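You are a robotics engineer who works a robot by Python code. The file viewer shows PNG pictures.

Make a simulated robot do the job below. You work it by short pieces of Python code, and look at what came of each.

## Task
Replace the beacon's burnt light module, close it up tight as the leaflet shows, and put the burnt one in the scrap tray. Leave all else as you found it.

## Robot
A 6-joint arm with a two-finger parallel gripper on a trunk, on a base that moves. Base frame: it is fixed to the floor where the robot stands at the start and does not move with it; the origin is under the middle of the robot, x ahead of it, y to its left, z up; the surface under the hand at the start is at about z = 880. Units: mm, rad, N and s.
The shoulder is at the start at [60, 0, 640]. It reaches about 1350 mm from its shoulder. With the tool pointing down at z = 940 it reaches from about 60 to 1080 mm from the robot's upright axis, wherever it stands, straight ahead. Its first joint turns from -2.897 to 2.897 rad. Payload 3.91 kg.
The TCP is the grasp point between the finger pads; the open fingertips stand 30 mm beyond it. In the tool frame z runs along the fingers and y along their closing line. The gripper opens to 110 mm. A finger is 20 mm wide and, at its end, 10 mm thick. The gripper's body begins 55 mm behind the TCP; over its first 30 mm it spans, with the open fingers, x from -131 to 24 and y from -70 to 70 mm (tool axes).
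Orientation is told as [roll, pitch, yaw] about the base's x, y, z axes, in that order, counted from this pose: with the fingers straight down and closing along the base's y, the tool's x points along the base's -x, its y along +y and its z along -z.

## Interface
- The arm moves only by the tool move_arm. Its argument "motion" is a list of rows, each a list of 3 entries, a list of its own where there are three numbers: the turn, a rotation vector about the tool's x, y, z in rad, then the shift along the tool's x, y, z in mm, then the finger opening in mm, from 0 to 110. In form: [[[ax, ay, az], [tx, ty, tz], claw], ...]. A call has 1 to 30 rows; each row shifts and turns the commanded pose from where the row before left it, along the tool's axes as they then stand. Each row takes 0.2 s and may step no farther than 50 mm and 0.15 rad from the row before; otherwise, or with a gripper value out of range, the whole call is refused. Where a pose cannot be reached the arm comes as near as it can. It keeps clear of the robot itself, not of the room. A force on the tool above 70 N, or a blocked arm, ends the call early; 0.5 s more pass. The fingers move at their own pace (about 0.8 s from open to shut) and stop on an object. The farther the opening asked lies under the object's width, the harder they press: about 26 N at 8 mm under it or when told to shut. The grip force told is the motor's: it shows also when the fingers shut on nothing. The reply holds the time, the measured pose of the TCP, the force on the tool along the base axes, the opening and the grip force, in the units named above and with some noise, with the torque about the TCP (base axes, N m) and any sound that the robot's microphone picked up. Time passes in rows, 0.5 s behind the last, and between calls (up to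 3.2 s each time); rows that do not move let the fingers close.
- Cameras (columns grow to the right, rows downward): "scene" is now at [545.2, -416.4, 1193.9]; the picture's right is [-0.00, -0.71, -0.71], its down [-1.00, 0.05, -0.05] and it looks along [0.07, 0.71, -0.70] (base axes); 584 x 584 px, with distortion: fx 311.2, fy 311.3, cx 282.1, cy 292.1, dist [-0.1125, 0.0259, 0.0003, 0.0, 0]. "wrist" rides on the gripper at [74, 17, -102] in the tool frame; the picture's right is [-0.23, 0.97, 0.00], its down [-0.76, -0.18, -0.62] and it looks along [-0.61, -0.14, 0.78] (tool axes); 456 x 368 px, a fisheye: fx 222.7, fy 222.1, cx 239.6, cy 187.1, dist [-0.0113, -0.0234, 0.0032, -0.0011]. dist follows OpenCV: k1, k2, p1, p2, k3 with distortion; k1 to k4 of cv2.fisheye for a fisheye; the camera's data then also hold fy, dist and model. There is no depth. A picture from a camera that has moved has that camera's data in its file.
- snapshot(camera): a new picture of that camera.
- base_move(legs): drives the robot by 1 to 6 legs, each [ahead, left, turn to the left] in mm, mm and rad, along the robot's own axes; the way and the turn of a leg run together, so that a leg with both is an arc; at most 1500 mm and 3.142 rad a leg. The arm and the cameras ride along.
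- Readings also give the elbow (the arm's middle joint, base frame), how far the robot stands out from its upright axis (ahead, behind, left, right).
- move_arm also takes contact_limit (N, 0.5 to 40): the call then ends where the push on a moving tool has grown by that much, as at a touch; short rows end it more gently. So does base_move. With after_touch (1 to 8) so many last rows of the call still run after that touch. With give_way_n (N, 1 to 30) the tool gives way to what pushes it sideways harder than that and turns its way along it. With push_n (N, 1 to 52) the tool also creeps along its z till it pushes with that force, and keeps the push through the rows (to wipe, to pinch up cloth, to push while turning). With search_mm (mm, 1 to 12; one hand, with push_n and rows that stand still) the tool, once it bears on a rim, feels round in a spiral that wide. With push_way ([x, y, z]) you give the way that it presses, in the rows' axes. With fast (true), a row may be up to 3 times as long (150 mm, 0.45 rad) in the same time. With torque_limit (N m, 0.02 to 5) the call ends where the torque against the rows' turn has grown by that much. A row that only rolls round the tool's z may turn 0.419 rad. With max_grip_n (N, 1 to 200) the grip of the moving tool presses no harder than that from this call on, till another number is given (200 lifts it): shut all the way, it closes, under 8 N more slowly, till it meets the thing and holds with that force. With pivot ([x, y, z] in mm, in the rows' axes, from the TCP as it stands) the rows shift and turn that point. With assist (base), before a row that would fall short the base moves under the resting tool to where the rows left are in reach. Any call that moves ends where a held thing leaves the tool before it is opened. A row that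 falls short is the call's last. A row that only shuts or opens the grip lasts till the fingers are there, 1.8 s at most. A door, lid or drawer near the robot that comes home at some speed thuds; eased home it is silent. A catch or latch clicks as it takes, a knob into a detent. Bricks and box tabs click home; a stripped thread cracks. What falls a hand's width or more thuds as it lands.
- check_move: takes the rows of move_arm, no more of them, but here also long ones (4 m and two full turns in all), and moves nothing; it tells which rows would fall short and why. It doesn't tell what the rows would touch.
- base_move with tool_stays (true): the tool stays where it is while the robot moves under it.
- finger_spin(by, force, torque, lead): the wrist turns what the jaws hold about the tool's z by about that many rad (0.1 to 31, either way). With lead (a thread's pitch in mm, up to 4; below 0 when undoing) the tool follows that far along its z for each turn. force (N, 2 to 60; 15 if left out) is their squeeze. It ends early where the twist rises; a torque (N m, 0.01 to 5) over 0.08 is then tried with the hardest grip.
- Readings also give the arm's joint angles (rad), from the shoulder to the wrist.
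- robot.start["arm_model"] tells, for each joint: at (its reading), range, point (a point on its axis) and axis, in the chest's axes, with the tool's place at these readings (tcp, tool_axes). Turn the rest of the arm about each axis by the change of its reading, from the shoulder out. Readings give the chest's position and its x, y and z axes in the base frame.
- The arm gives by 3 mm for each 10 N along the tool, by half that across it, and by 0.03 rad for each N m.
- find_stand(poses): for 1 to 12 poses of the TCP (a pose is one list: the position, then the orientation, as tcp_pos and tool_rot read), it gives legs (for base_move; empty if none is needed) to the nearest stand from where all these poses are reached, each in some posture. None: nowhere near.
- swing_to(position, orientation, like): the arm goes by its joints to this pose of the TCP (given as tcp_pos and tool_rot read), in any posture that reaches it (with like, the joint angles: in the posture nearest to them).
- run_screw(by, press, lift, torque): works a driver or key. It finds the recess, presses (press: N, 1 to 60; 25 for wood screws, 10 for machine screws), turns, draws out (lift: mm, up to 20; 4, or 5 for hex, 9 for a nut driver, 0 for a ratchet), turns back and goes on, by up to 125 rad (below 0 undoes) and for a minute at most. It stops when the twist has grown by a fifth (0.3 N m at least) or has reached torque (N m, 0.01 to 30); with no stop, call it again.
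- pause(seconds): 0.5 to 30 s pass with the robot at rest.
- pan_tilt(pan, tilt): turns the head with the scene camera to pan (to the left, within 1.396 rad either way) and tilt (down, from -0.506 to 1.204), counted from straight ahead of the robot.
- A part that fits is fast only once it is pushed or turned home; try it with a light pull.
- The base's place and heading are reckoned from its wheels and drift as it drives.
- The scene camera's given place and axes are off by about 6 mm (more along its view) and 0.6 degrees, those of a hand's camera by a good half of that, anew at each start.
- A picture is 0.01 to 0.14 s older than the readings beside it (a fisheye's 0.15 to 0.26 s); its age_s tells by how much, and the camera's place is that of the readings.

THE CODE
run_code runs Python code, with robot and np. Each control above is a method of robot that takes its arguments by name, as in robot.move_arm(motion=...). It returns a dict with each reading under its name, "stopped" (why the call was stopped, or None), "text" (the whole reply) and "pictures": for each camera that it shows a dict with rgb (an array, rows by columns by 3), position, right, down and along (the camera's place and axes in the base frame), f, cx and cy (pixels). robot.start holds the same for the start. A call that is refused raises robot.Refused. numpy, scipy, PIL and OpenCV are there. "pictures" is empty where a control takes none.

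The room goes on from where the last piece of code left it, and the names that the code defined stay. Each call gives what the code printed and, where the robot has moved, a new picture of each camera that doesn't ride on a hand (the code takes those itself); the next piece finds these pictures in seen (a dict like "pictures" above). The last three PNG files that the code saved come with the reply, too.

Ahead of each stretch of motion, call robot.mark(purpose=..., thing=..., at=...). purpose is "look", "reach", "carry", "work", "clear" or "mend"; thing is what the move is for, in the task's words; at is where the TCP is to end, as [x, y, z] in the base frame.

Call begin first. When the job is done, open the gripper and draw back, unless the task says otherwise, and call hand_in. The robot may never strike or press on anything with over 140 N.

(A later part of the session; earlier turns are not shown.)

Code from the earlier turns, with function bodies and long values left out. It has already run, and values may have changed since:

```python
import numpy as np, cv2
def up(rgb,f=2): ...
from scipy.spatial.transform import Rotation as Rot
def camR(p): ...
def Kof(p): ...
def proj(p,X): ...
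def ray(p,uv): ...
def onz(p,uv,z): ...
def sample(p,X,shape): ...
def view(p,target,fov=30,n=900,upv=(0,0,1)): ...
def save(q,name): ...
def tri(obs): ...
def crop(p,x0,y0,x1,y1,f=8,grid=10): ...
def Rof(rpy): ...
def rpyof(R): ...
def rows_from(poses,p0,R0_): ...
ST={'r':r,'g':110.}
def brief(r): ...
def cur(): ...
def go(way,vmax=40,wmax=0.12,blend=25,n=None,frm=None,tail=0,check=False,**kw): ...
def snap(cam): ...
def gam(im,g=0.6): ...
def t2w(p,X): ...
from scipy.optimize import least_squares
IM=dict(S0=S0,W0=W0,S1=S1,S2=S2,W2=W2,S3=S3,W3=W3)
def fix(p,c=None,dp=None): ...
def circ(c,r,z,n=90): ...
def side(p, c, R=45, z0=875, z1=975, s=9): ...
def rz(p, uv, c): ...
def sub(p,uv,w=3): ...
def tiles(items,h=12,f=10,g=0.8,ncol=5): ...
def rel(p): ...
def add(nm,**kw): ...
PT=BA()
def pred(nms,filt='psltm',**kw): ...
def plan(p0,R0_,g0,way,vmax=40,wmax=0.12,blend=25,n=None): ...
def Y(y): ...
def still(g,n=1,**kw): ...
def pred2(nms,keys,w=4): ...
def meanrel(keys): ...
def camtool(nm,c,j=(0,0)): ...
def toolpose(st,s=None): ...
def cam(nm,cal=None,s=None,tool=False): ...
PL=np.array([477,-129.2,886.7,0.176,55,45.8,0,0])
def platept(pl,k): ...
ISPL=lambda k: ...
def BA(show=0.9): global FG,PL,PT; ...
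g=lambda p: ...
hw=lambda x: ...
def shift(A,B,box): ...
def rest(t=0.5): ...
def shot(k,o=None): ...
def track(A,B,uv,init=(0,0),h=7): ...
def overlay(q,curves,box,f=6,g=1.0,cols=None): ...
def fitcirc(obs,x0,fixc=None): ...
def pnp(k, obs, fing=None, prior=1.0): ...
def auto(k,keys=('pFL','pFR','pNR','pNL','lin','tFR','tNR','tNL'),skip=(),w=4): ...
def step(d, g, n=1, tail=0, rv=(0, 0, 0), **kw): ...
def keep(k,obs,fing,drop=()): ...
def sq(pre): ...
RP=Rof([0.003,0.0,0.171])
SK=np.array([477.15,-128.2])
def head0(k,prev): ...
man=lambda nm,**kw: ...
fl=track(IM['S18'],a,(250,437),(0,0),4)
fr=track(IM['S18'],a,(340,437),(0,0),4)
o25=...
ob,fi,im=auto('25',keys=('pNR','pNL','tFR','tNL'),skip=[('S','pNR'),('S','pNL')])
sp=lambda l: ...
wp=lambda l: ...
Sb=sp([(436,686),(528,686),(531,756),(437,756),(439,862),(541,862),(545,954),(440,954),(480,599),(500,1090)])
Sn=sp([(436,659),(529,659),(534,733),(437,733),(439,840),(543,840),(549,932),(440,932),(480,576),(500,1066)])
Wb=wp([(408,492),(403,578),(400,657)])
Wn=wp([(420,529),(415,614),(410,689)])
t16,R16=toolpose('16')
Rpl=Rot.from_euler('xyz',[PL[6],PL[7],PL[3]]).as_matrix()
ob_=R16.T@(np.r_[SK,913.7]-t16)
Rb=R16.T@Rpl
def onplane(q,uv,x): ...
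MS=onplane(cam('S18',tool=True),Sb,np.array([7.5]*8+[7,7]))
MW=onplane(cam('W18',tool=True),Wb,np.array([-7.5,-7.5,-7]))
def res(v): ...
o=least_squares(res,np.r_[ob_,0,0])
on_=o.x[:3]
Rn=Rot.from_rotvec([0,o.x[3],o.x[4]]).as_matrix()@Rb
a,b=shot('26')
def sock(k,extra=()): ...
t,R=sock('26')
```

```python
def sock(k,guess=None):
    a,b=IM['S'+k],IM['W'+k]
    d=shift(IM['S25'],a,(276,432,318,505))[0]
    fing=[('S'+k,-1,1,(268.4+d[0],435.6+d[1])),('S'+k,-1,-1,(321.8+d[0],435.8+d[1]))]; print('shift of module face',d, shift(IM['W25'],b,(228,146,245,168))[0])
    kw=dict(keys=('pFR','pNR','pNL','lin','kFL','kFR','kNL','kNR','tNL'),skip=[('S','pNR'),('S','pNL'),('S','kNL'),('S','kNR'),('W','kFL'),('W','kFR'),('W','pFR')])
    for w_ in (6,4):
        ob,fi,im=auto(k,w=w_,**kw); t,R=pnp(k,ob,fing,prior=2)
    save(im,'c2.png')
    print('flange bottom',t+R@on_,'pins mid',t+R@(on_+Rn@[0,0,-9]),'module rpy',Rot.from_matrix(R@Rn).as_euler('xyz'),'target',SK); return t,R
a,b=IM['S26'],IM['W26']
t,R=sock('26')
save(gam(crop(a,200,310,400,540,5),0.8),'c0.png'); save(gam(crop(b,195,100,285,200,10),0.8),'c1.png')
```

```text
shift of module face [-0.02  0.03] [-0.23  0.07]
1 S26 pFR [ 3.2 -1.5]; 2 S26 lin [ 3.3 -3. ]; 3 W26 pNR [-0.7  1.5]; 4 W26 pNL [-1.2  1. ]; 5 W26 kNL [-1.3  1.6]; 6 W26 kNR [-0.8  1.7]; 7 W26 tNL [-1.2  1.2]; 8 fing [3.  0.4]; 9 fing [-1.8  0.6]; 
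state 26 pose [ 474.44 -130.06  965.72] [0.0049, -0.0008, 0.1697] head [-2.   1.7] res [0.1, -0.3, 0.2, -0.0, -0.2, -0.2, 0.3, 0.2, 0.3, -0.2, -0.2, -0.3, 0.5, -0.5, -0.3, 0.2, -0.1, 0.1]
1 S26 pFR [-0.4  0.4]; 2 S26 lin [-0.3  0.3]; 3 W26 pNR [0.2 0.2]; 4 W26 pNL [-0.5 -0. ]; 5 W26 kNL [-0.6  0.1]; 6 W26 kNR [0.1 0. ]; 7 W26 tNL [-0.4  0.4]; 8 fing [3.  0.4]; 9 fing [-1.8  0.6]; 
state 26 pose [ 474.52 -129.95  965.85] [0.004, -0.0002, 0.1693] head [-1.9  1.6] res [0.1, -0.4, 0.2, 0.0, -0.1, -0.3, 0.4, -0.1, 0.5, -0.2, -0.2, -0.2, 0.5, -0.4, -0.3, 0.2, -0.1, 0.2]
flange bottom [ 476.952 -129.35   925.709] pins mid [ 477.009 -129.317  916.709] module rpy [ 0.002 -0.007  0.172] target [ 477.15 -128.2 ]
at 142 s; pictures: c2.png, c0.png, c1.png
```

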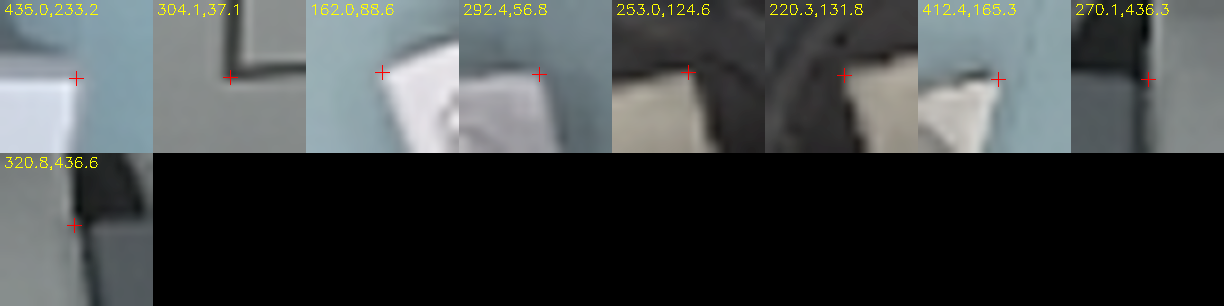

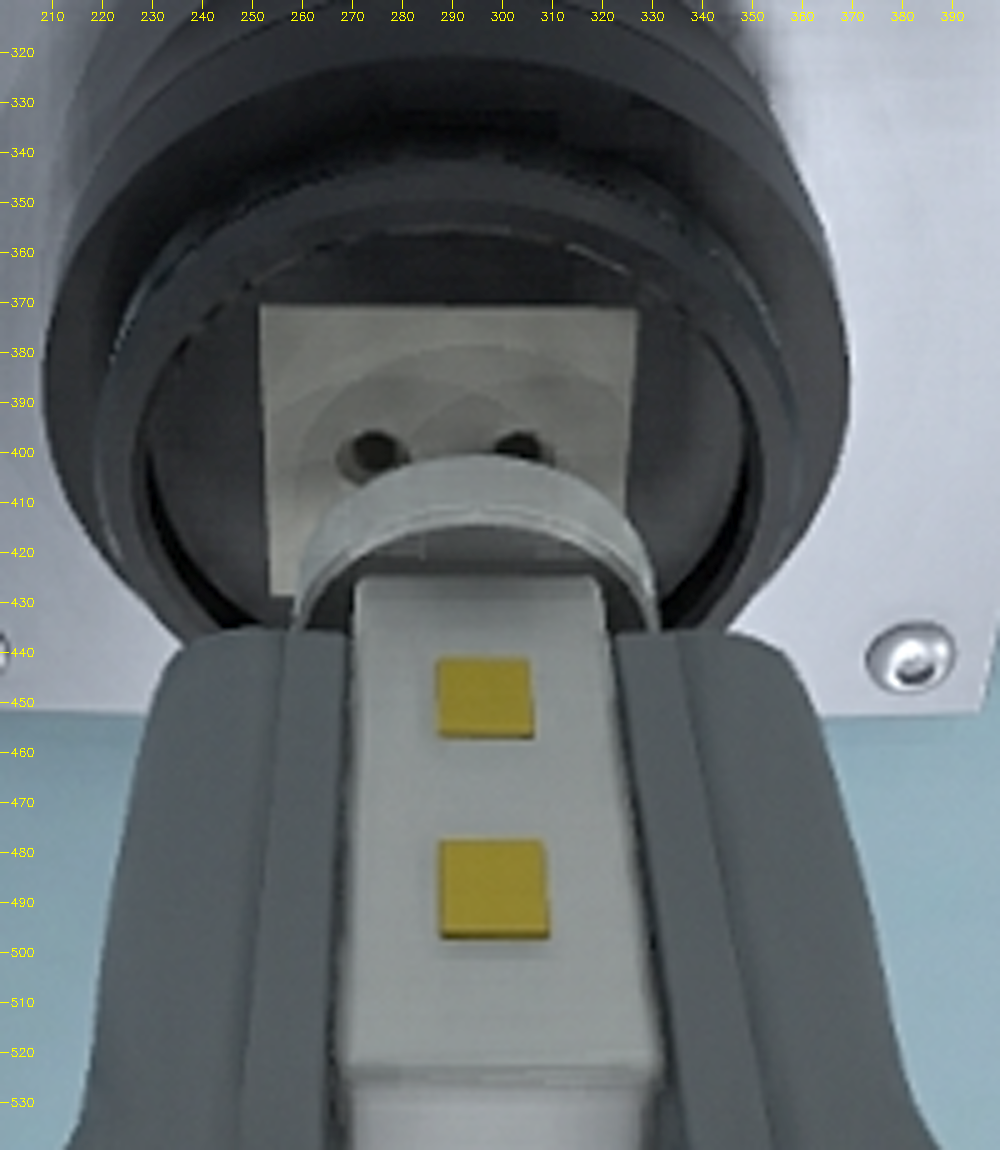

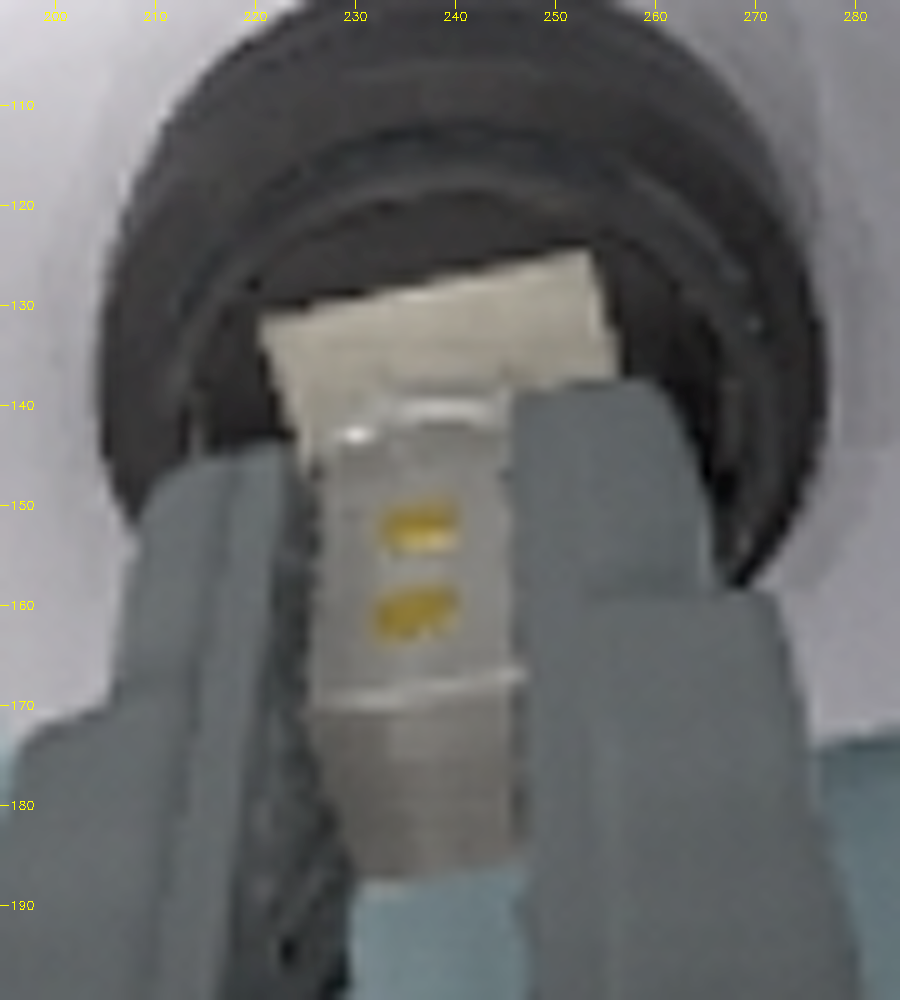

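```python
robot.mark(purpose='work',thing='new light module (plug in)',at=[474.7,-129,953.8])
p,R=cur()
ds=[[0.15,0.85,-0.7],[0,0,-1.3],[0,0,-1.5],[0,0,-1.5],[0,0,-1.5],[0,0,-1.0],[0,0,0],[0,0,0]]
r=robot.move_arm(motion=[[[0,0,0],(R.T@np.array(d)).tolist(),0.] for d in ds],contact_limit=8); ST['r']=r; brief(r)
a,b=shot('27'); head0('27','26'); t,R=sock('27')
save(gam(crop(a,200,310,400,540,5),0.8),'c0.png')
```

```text
t 143.8 pos [474.5, -129.4, 959.6] rot [0.002, -0.001, 0.169] F [0.1, -1.3, 3.8] T [-0.03, -0.01, -0.02] open 13.1 grip 26.2 j7 -0.476 stopped None
   > mean force: [0.5, -0.09, 4.35]
   > joints allow a turn about the tool's z of: [3.491, -2.443]
shift of module face [-0.16 -0.05] [-0.55  0.23]
1 S27 pFR [-0.4 -0.2]; 2 S27 lin [0.8 1.7]; 3 W27 pNR [0.4 0.1]; 4 W27 pNL [-0.7 -0.4]; 5 W27 kNL [-0.3  0.1]; 6 W27 kNR [0.2 0.2]; 7 W27 tNL [-0.8 -0.2]; 8 fing [2.9 0.2]; 9 fing [-1.8  0.7]; 
state 27 pose [ 474.19 -129.33  960.21] [0.0029, -0.0053, 0.1697] head [-2.1  1.8] res [0.0, -0.1, 0.0, -0.1, -0.5, -0.2, 0.4, 0.4, 0.1, -0.2, -0.3, -0.4, 0.2, -0.2, -0.1, 0.2, 0.0, 0.1]
1 S27 pFR [-0.1  0.4]; 2 S27 lin [-0.1  0.2]; 3 W27 pNR [0.4 0.1]; 4 W27 pNL [-0.6 -0.4]; 5 W27 kNL [-0.2  0.3]; 6 W27 kNR [0.6 0.4]; 7 W27 tNL [-0.2  0.4]; 8 fing [2.8 0.4]; 9 fing [-1.9  0.8]; 
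state 27 pose [ 474.23 -129.35  960.13] [0.0026, -0.0054, 0.17] head [-2.   1.7] res [0.1, -0.2, 0.0, -0.1, -0.4, -0.2, 0.7, 0.4, 0.3, -0.3, -0.6, -0.4, 0.2, -0.3, -0.1, 0.2, 0.0, 0.1]
flange bottom [ 476.87  -128.764  920.   ] pins mid [ 476.975 -128.736  911.001] module rpy [ 0.001 -0.012  0.173] target [ 477.15 -128.2 ]
at 144 s; pictures: scene, c2.png, c0.png
```

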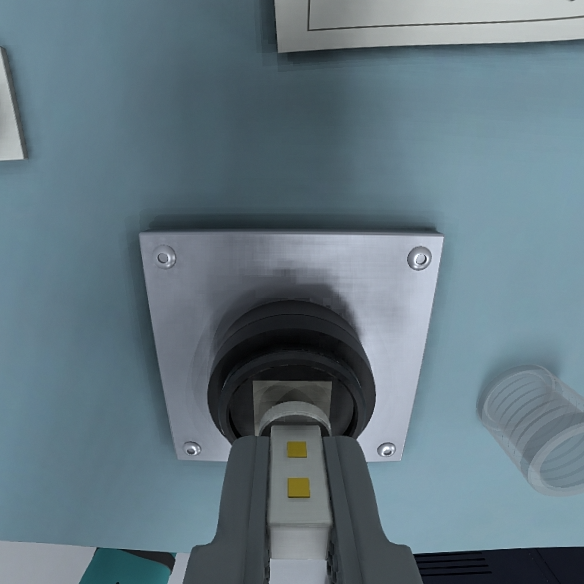

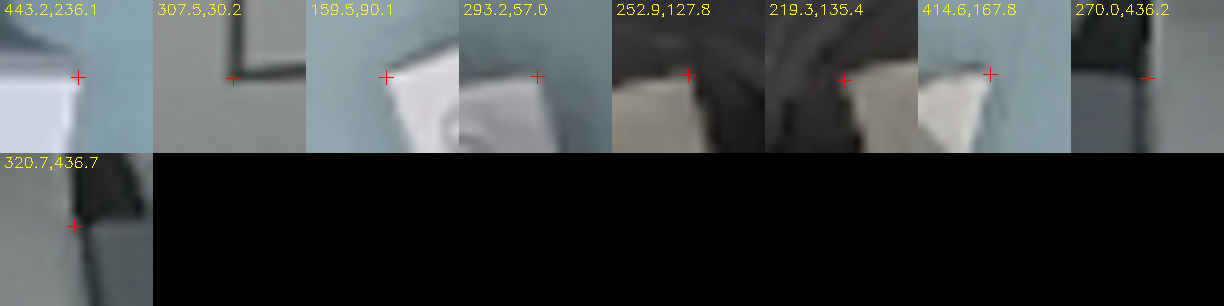

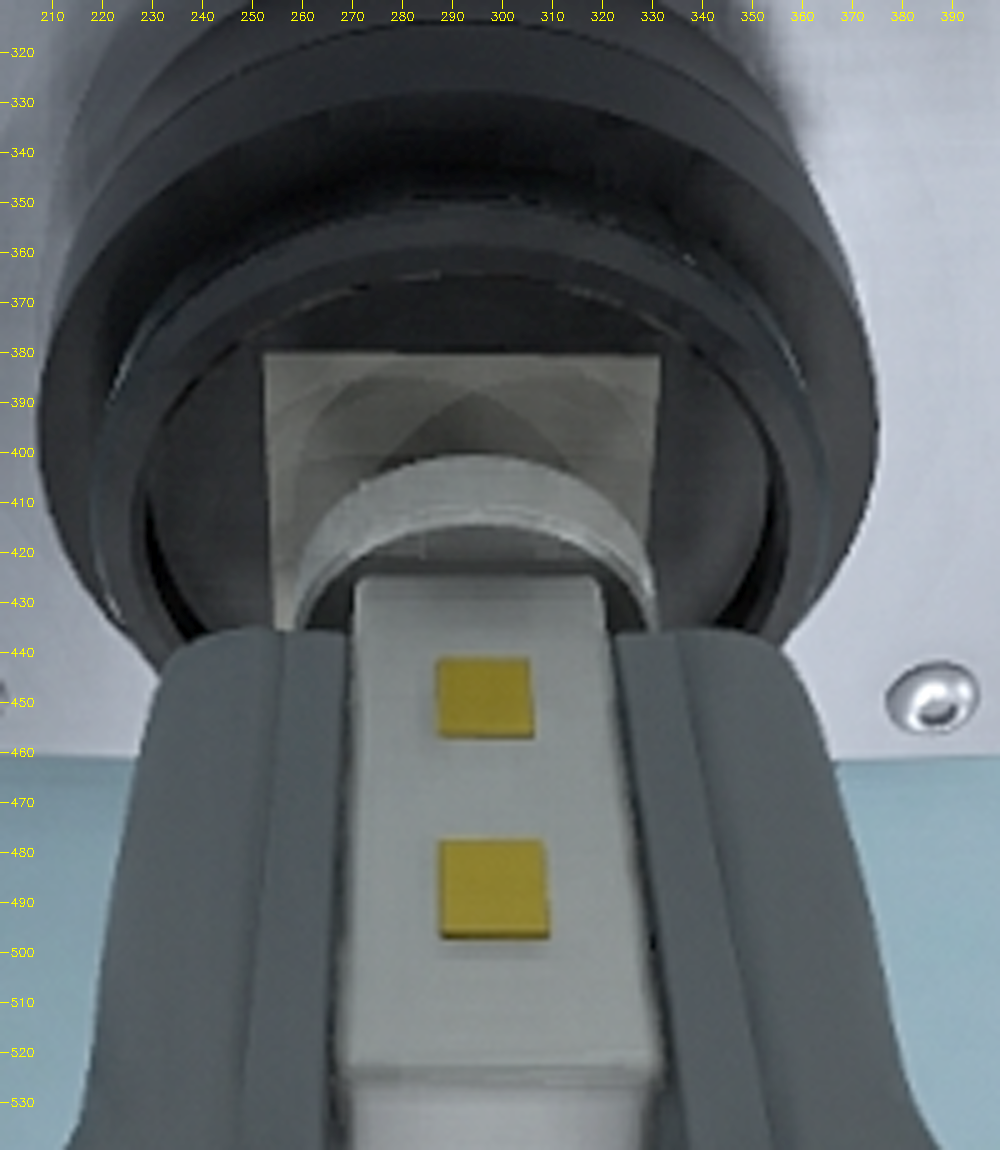

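```python
p,R=cur()
ds=[[0.15,0.4,-0.8]]+[[0,0,-1.5]]*5+[[0,0,0]]*2
r=robot.move_arm(motion=[[[0,0,0],(R.T@np.array(d)).tolist(),0.] for d in ds],contact_limit=14); ST['r']=r; brief(r)
a,b=shot('28'); head0('28','27'); t,R=sock('28')
save(gam(crop(a,200,310,400,540,5),0.8),'c0.png')
```

```text
t 145.6 pos [474.1, -129.9, 952.9] rot [0.003, -0.003, 0.169] F [-0.3, 1.1, 9.6] T [0.02, -0.01, -0.02] open 13.1 grip 26.2 j7 -0.476 stopped None
   > mean force: [-0.4, 0.3, 9.72]
   > joints allow a turn about the tool's z of: [3.491, -2.443]
   > heard: snap
Traceback (most recent call last):
  File "code52", line 5, in <module>
    a,b=shot('28'); head0('28','27'); t,R=sock('28')
                                          ~~~~^^^^^^
  File "code50", line 5, in sock
    fing=[('S'+k,-1,1,(268.4+d[0],435.6+d[1])),('S'+k,-1,-1,(321.8+d[0],435.8+d[1]))]; print('shift of module face',d, shift(IM['W25'],b,(228,146,245,168))[0])
                                                                                                                       ~~~~~^^^^^^^^^^^^^^^^^^^^^^^^^^^^^^^
  File "code25", line 7, in shift
    cc,W=cv2.findTransformECC(g(A)[y0:y1,x0:x1].copy(),g(B)[y0:y1,x0:x1].copy(),W,cv2.MOTION_TRANSLATION); return W[:,2].round(2),round(cc,3)
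         ~~~~~~~~~~~~~~~~~~~~^^^^^^^^^^^^^^^^^^^^^^^^^^^^^^^^^^^^^^^^^^^^^^^^^^^^^^^^^^^^^^^^^^^^^^^^^^^^
cv2.error: OpenCV(4.12.0) /io/opencv/modules/video/src/ecc.cpp:589: error: (-7:Iterations do not converge) The algorithm stopped before its convergence. The correlation is going to be minimized. Images may be uncorrelated or non-overlapped in function 'findTransformECC'
at 146 s; pictures: scene
```

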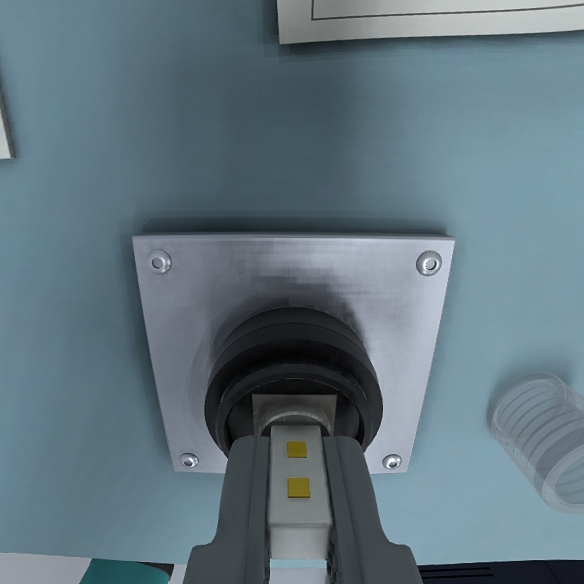

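```python
def sock(k):
    a,b=IM['S'+k],IM['W'+k]
    d=shift(IM['S25'],a,(276,432,318,505))[0]
    fing=[('S'+k,-1,1,(268.4+d[0],435.6+d[1])),('S'+k,-1,-1,(321.8+d[0],435.8+d[1]))]; print('shift of module face',d)
    kw=dict(keys=('pFR','pNR','pNL','lin','kFL','kFR','kNL','kNR','tNL'),skip=[('S','kNL'),('S','kNR'),('W','kFL'),('W','kFR'),('W','pFR')])
    for w_ in (6,4):
        ob,fi,im=auto(k,w=w_,**kw); t,R=pnp(k,ob,fing,prior=2)
    print('flange bottom',t+R@on_,'module rpy',Rot.from_matrix(R@Rn).as_euler('xyz'),'target',SK); return t,R
t,R=sock('28')
save(np.hstack([gam(crop(IM['S17'],245,385,345,465,6),0.6),gam(crop(IM['S28'],245,378,345,458,6),0.6)]),'c0.png')
```

```text
shift of module face [-0.09 -0.13]
1 S28 pFR [2.2 1.1]; 2 S28 pNR [ 1.5 -1.8]; 3 S28 pNL [ 3.1 -1.9]; 4 S28 lin [4.3 3.3]; 5 W28 pNR [-0.6 -0.1]; 6 W28 pNL [-2.1 -0.8]; 7 W28 kNL [-1.3  0.7]; 8 W28 kNR [-0.4  1. ]; 9 W28 tNL [-1.5 -0.7]; 10 fing [3.2 0.9]; 11 fing [-1.9  0.9]; 
state 28 pose [ 474.12 -129.06  953.98] [0.0064, -0.004, 0.1703] head [-2.4  1.8] res [-0.3, -0.7, 0.0, 0.7, 0.0, 0.0, 0.1, -0.2, -0.2, -0.1, 0.4, 0.6, -0.1, -1.3, -0.8, -1.6, 0.1, -0.0, -0.0, 0.2, 0.1, 0.2]
1 S28 pFR [0.2 1.1]; 2 S28 pNR [ 0.2 -0. ]; 3 S28 pNL [-0.1  0. ]; 4 S28 lin [-0.2  0.3]; 5 W28 pNR [0.3 0. ]; 6 W28 pNL [-0.5 -0.5]; 7 W28 kNL [0.1 0.4]; 8 W28 kNR [0.7 0.5]; 9 W28 tNL [-0.2 -0.1]; 10 fing [3. 1.]; 11 fing [-2.1  1. ]; 
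state 28 pose [ 474.28 -129.16  953.9 ] [0.0078, -0.0035, 0.1702] head [-2.4  1.9] res [-0.1, -0.7, -0.2, 0.4, 0.1, 0.0, 0.1, -0.1, -0.4, -0.1, 0.5, 0.4, -0.1, -0.5, -0.7, -0.6, 0.2, -0.1, -0.0, 0.2, 0.1, 0.2]
flange bottom [ 476.816 -128.382  913.77 ] module rpy [ 0.006 -0.01   0.173] target [ 477.15 -128.2 ]
at 146 s; pictures: c0.png
```

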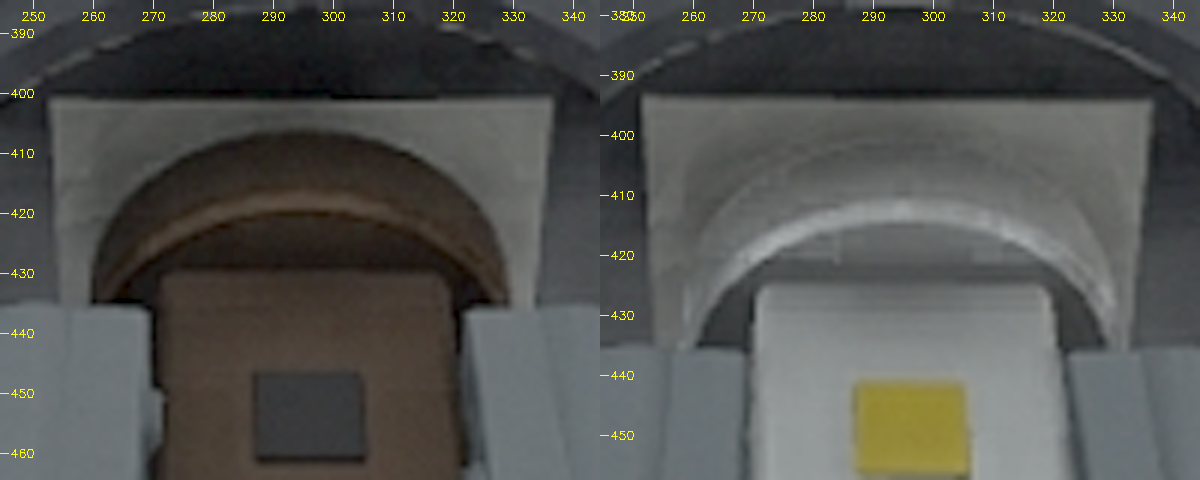

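```python
r=step([0,0,-2.4],0,n=3,tail=2,contact_limit=10)
a,b=shot('29'); head0('29','28'); t,R=sock('29')
save(np.hstack([gam(crop(IM['S17'],245,385,345,465,6),0.6),gam(crop(IM['S29'],245,379,345,459,6),0.6)]),'c0.png')
```

```text
t 146.8 pos [474.1, -129.7, 952.4] rot [0.001, -0.002, 0.17] F [0.2, -1.9, 15.9] T [-0.1, -0.01, 0.02] open 13.1 grip 25.9 j7 -0.473 stopped None
   > mean force: [0.51, -1.19, 15.27]
   > joints allow a turn about the tool's z of: [3.491, -2.443]
shift of module face [-0.08 -0.14]
1 S29 pFR [1.2 0.9]; 2 S29 pNR [ 1.3 -1.7]; 3 S29 pNL [ 2.2 -2.4]; 4 S29 lin [2.8 3.7]; 5 W29 pNR [-0.8 -0.1]; 6 W29 pNL [-1.7 -0.8]; 7 W29 kNL [-1.4  0.6]; 8 W29 kNR [-0.8  1. ]; 9 W29 tNL [-0.7 -0.8]; 10 fing [2.8 0.7]; 11 fing [-2.2  1. ]; 
state 29 pose [ 474.12 -128.97  953.5 ] [0.0038, -0.0037, 0.1702] head [-2.3  2. ] res [-0.3, -0.7, -0.2, 0.4, 0.4, 0.7, 0.2, -0.4, 0.1, -0.1, 0.2, 0.5, 0.1, -1.3, -0.3, -1.6, -0.5, -0.1, -0.1, 0.2, 0.1, 0.1]
1 S29 pFR [0.2 1.1]; 2 S29 pNR [0.7 0.1]; 3 S29 pNL [-0.8 -0.9]; 4 S29 lin [-0.4  0.5]; 5 W29 pNR [-0.   0.1]; 6 W29 pNL [-0.2 -0.5]; 7 W29 kNL [-0.   0.5]; 8 W29 kNR [0.1 0.3]; 9 W29 tNL [0.4 0.1]; 10 fing [2.9 0.8]; 11 fing [-2.1  1.1]; 
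state 29 pose [ 474.29 -129.07  953.42] [0.0051, -0.0031, 0.1701] head [-2.3  2. ] res [-0.2, -0.7, -0.7, 0.2, 0.7, 1.0, 0.2, -0.3, -0.0, -0.2, 0.2, 0.3, 0.1, -0.7, -0.0, -0.4, -0.4, -0.2, -0.1, 0.2, 0.1, 0.1]
flange bottom [ 476.834 -128.405  913.285] module rpy [ 0.004 -0.01   0.173] target [ 477.15 -128.2 ]
at 147 s; pictures: scene, c0.png
```

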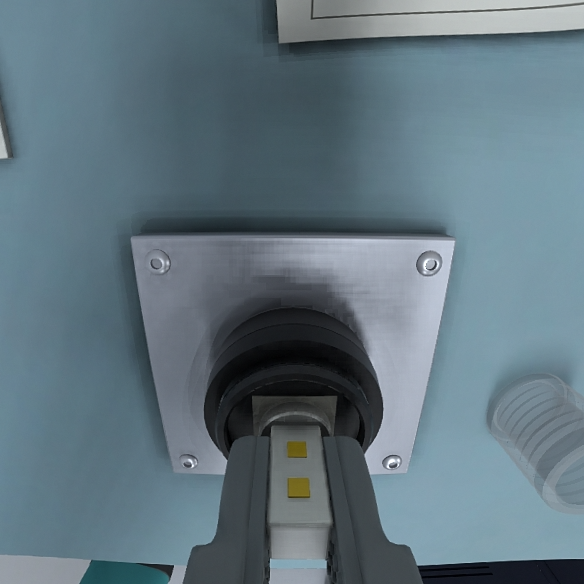

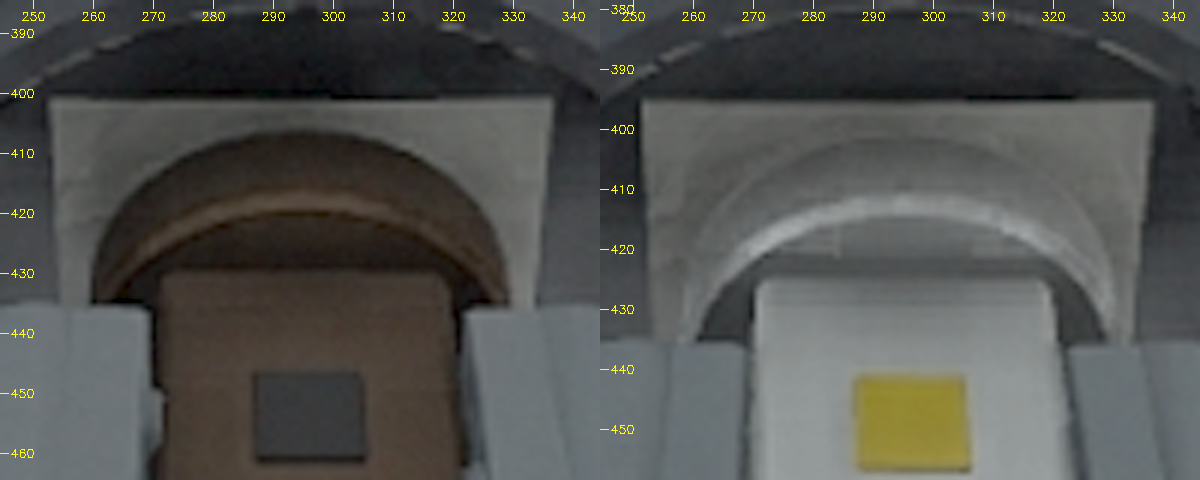

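```python
robot.mark(purpose='clear',thing='new light module',at=[474.3,-129,990])
r=step([0,0,5.0],0,n=2,tail=2)
still(54)
p,R=cur()
robot.mark(purpose='reach',thing='lens',at=[472,-240.5,962])
r=go([(p+[0,0,36],R,54),([473,-200,992],RP,54),([472,-240.5,980],RP,54),([472,-240.5,962],RP,54)],vmax=26,blend=12,tail=2)
a,b=shot('30'); head0('30','29')
save(gam(crop(a,200,290,390,480,6),0.9),'c0.png'); up(b['rgb'],2.5).save('c1.png')
```

```text
t 147.7 pos [474.4, -129.7, 952.4] rot [0.003, 0.003, 0.17] F [-4.4, -1.3, 2.0] T [-0.09, 0.16, 0.01] open 13.1 grip 25.9 j7 -0.471 stopped None
   > mean force: [-4.08, -2.4, 3.0]
   > joints allow a turn about the tool's z of: [3.491, -2.443]
t 149.2 pos [474.5, -129.2, 952.5] rot [0.002, 0.007, 0.17] F [0.2, 0.0, -0.9] T [0.0, 0.01, -0.01] open 54.1 grip 0.1 j7 -0.471 stopped None
   > mean force: [-0.02, -0.51, -0.11]
   > joints allow a turn about the tool's z of: [3.491, -2.443]
t 151.5 pos [472.2, -239.5, 963.4] rot [0.004, -0.011, 0.168] F [0.1, -0.7, -0.1] T [-0.03, 0.02, 0.04] open 54.1 grip 0.1 j7 -0.703 stopped None
   > mean force: [0.46, -0.32, 0.02]
   > joints allow a turn about the tool's z of: [3.665, -2.269]
at 152 s; pictures: scene, c0.png, c1.png
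```

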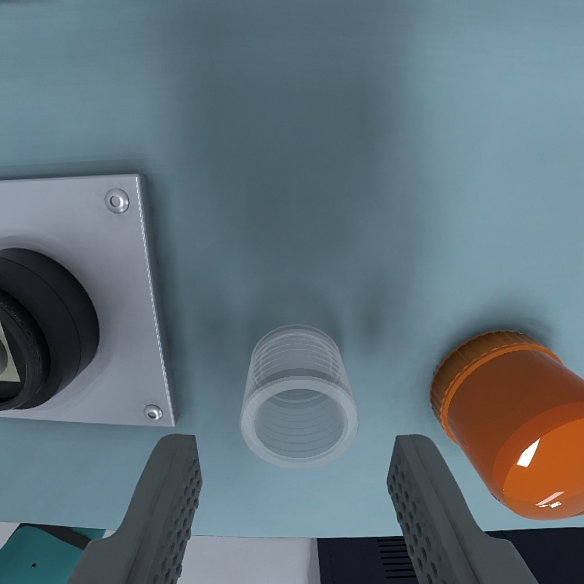

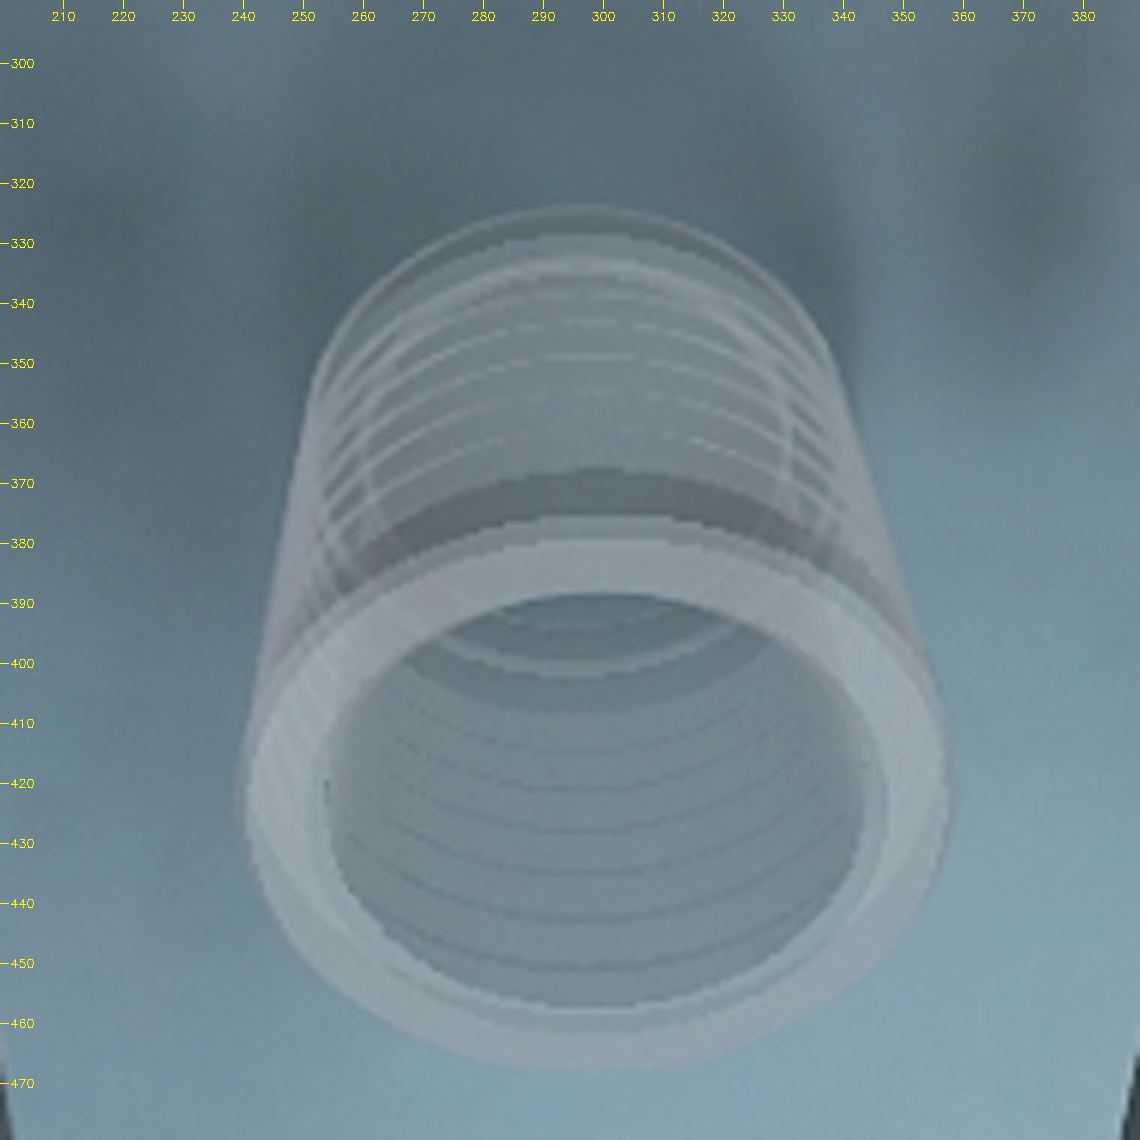

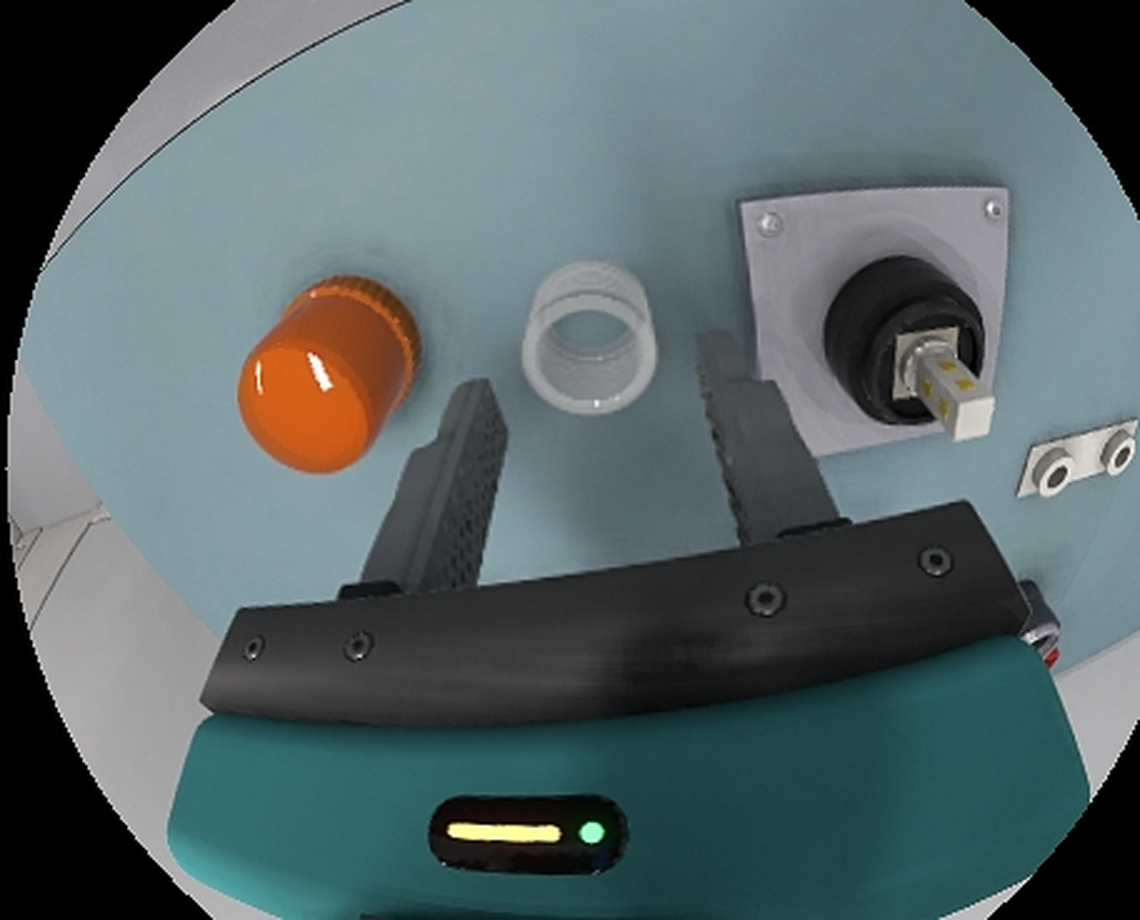

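```python
ob,fi,im=auto('30',keys=('pFR','pNR','pNL','tFR','tNR'),w=5); save(im,'c2.png')
t,R=pnp('30',ob,fi,prior=2)
s,w=cam('S30'),cam('W30')
sp=lambda l:np.array(l,float)/6+[200,290]-0.5
wp=lambda l:np.array(l,float)/2.5-0.5
L,e=fitcirc([(s,sp([(236,810),(598,515),(957,800),(598,1075)])),(w,wp([(522,355),(658,350),(592,415)]))],[472,-240,20,918]); print('lens top',L,e, R.T@(np.r_[L[:2],L[3]]-t))
print('lens bottom',fitcirc([(s,sp([(583,204),(400,265),(765,265)])),(w,wp([(592,261)]))],[472,-240,20,880]))
D,e=fitcirc([(s,[(430.7,393),(440,367),(466,341),(500,330.5),(438,420)]),(w,wp([(345,274),(400,298),(422,345),(410,392)]))],[475,-333,29.4,880]); print('dome bottom',D,e)
```

```text
1 S30 pFR [-2.5 -1.6]; 2 S30 pNR [-1.4  2.1]; 3 W30 pNR [0.3 0.1]; 4 W30 pNL [0.6 0.2]; 5 W30 tFR [0.3 0.7]; 6 W30 tNR [1.8 2. ]; 7 fing [0.6 0.8]; 8 fing [0.4 0.8]; 
state 30 pose [ 471.79 -239.59  961.88] [0.003, -0.0085, 0.1666] head [-2.8  1.1] res [-0.1, 0.5, 0.4, -0.2, 0.3, 0.9, 0.4, 0.6, 0.5, 0.4, -1.0, -0.9, -0.1, -0.2, -0.1, -0.1]
lens top [ 471.14 -241.39   20.17  916.67] 0.2 [ 1.327 -1.798 45.196]
lens bottom (array([ 472.14, -241.47,   19.68,  880.25]), np.float64(0.0))
dome bottom [ 474.96 -334.63   29.85  881.15] 0.5
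at 152 s; pictures: c2.png
```

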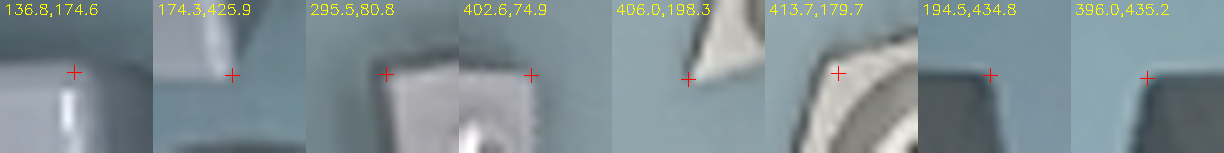

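```python
robot.mark(purpose='reach',thing='lens',at=[471.7,-241.2,923.6])
RL=Rof([0.003,-0.003,0.169])
r=go([([471.8,-241.0,948],RL,54),([471.8,-241.0,923.6],RL,54)],vmax=14,blend=8,frm=(t,R),tail=1)
a,b=shot('31'); save(a,'c0.png')
still(0,n=2,max_grip_n=10)
a,b=shot('32'); head0('32','30')
save(np.hstack([gam(crop(IM['S14'],195,360,395,584,3),0.8),gam(crop(a,195,360,395,584,3),0.8)]),'c0.png')
save(np.hstack([gam(crop(IM['W14'],195,110,285,210,6),0.8),gam(crop(b,195,110,285,210,6),0.8)]),'c1.png')
```

```text
t 153.0 pos [472.9, -242.5, 923.7] rot [0.006, -0.002, 0.168] F [-0.2, 0.4, 0.2] T [0.02, -0.01, 0.03] open 54.1 grip 0.1 j7 -0.703 stopped None
   > joints allow a turn about the tool's z of: [3.665, -2.269]
t 154.3 pos [472.9, -242.5, 924.1] rot [0.009, -0.005, 0.167] F [-0.5, -0.4, -0.1] T [0.0, 0.01, -0.01] open 39.4 grip 9.2 j7 -0.707 stopped None
   > mean force: [-0.06, -0.28, 0.11]
   > joints allow a turn about the tool's z of: [3.665, -2.269]
at 154 s; pictures: scene, c0.png, c1.png
```

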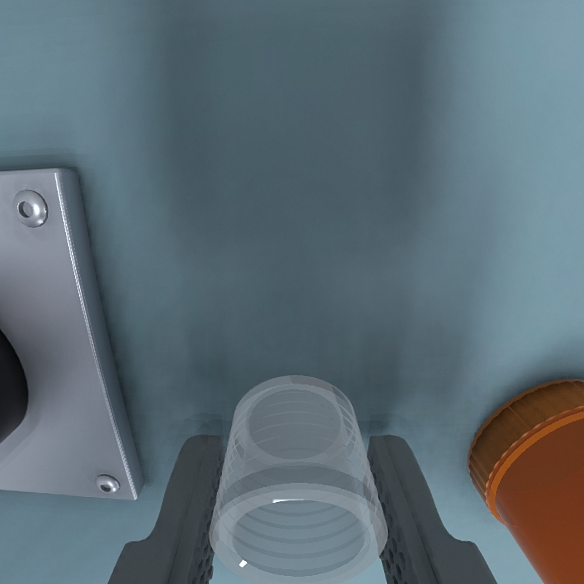

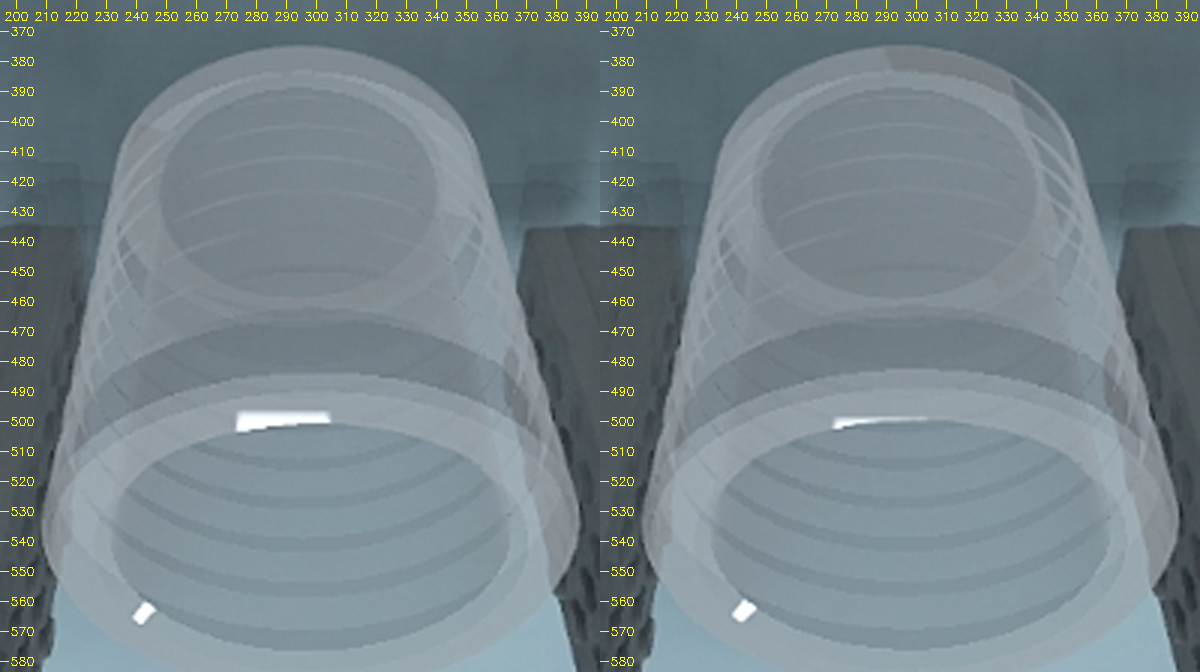

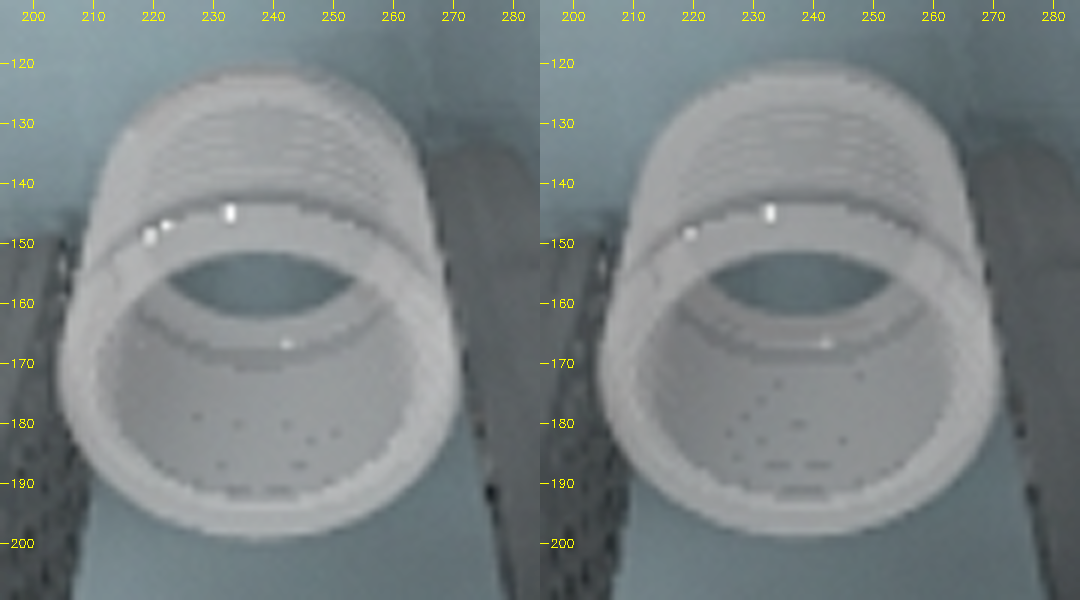

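```python
robot.mark(purpose='carry',thing='lens',at=[477.1,-128.6,957.2])
p=np.array([471.9,-241.4,923.7]); R=Rof([0.005,-0.003,0.168])
r=go([(p+[0,0,55],R,0),([473.5,-205,1010],RL,0),([477.1,-129,1010],RL,0),([477.1,-129,998],RL,0)],vmax=26,blend=12,frm=(p,R),tail=2)
a,b=shot('33'); head0('33','30')
def loc(k,fing,keys=('pFR','pNR','pNL','lin','tFR','tNL'),skip=()):
    for w_ in (6,4):
        ob,fi,im=auto(k,w=w_,keys=keys,skip=skip); t,R=pnp(k,ob,fing,prior=2)
    save(im,'c2.png'); return t,R
def fingS(k,l,r_,w=3):
    a=IM['S'+k]; u1,u2=sub(a,l,w),sub(a,r_,w); print('fingers',u1,u2); return [('S'+k,-1,1,u1),('S'+k,-1,-1,u2)]
t,R=loc('33',fingS('33',(221,435.5),(369.5,435.8)),skip=[('W','pFR')])
save(gam(crop(a,200,270,390,470,6),0.7),'c0.png')
```

```text
t 156.8 pos [476.7, -128.4, 999.0] rot [0.003, -0.002, 0.176] F [0.6, 0.3, -0.9] T [0.0, 0.01, 0.02] open 39.4 grip 8.9 j7 -0.476 stopped None
   > mean force: [0.02, 0.06, -0.46]
   > joints allow a turn about the tool's z of: [3.491, -2.443]
fingers (np.float64(220.4), np.float64(435.44)) (np.float64(370.37), np.float64(435.64))
1 S33 pFR [0.1 1.1]; 2 S33 pNR [-0.5  0.1]; 3 S33 pNL [0.8 0. ]; 4 S33 lin [0.2 0.8]; 5 S33 tFR [0.2 0.2]; 6 W33 pNR [-0.1  0.5]; 7 W33 pNL [-1.5 -0.5]; 8 W33 tFR [-1.  -0.2]; 9 W33 tNL [-1.1  0.5]; 10 fing [0.3 0.1]; 11 fing [ 0.1 -0.1]; 
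state 33 pose [ 477.37 -128.09  999.25] [0.0041, 0.0017, 0.1767] head [-2.1  0.9] res [0.1, -0.3, 0.4, -0.1, -0.4, -0.1, 0.4, -0.0, 0.2, 0.3, -0.1, -0.7, 1.1, 0.3, 0.7, 0.1, 0.9, -0.6, -0.5, 0.1, -0.5, 0.1]
1 S33 pFR [-0.1  0.4]; 2 S33 pNR [-0.3  0.3]; 3 S33 pNL [0.1 0.3]; 4 S33 lin [-0.4  0.1]; 5 S33 tFR [-0.2 -0.1]; 6 W33 pNR [0.  0.6]; 7 W33 pNL [-1.1 -0.3]; 8 W33 tFR [-0.7 -0.2]; 9 W33 tNL [-0.6 -0.1]; 10 fing [ 0.7 -0.1]; 11 fing [ 0.5 -0.1]; 
state 33 pose [ 477.42 -128.27  999.13] [0.0055, 0.0013, 0.1764] head [-2.1  1. ] res [0.1, -0.3, 0.3, -0.1, -0.2, -0.1, 0.2, -0.1, 0.2, 0.4, -0.1, -0.6, 1.1, 0.2, 0.7, 0.1, 0.6, -0.1, -0.5, 0.0, -0.5, 0.1]
at 157 s; pictures: scene, c2.png, c0.png
```

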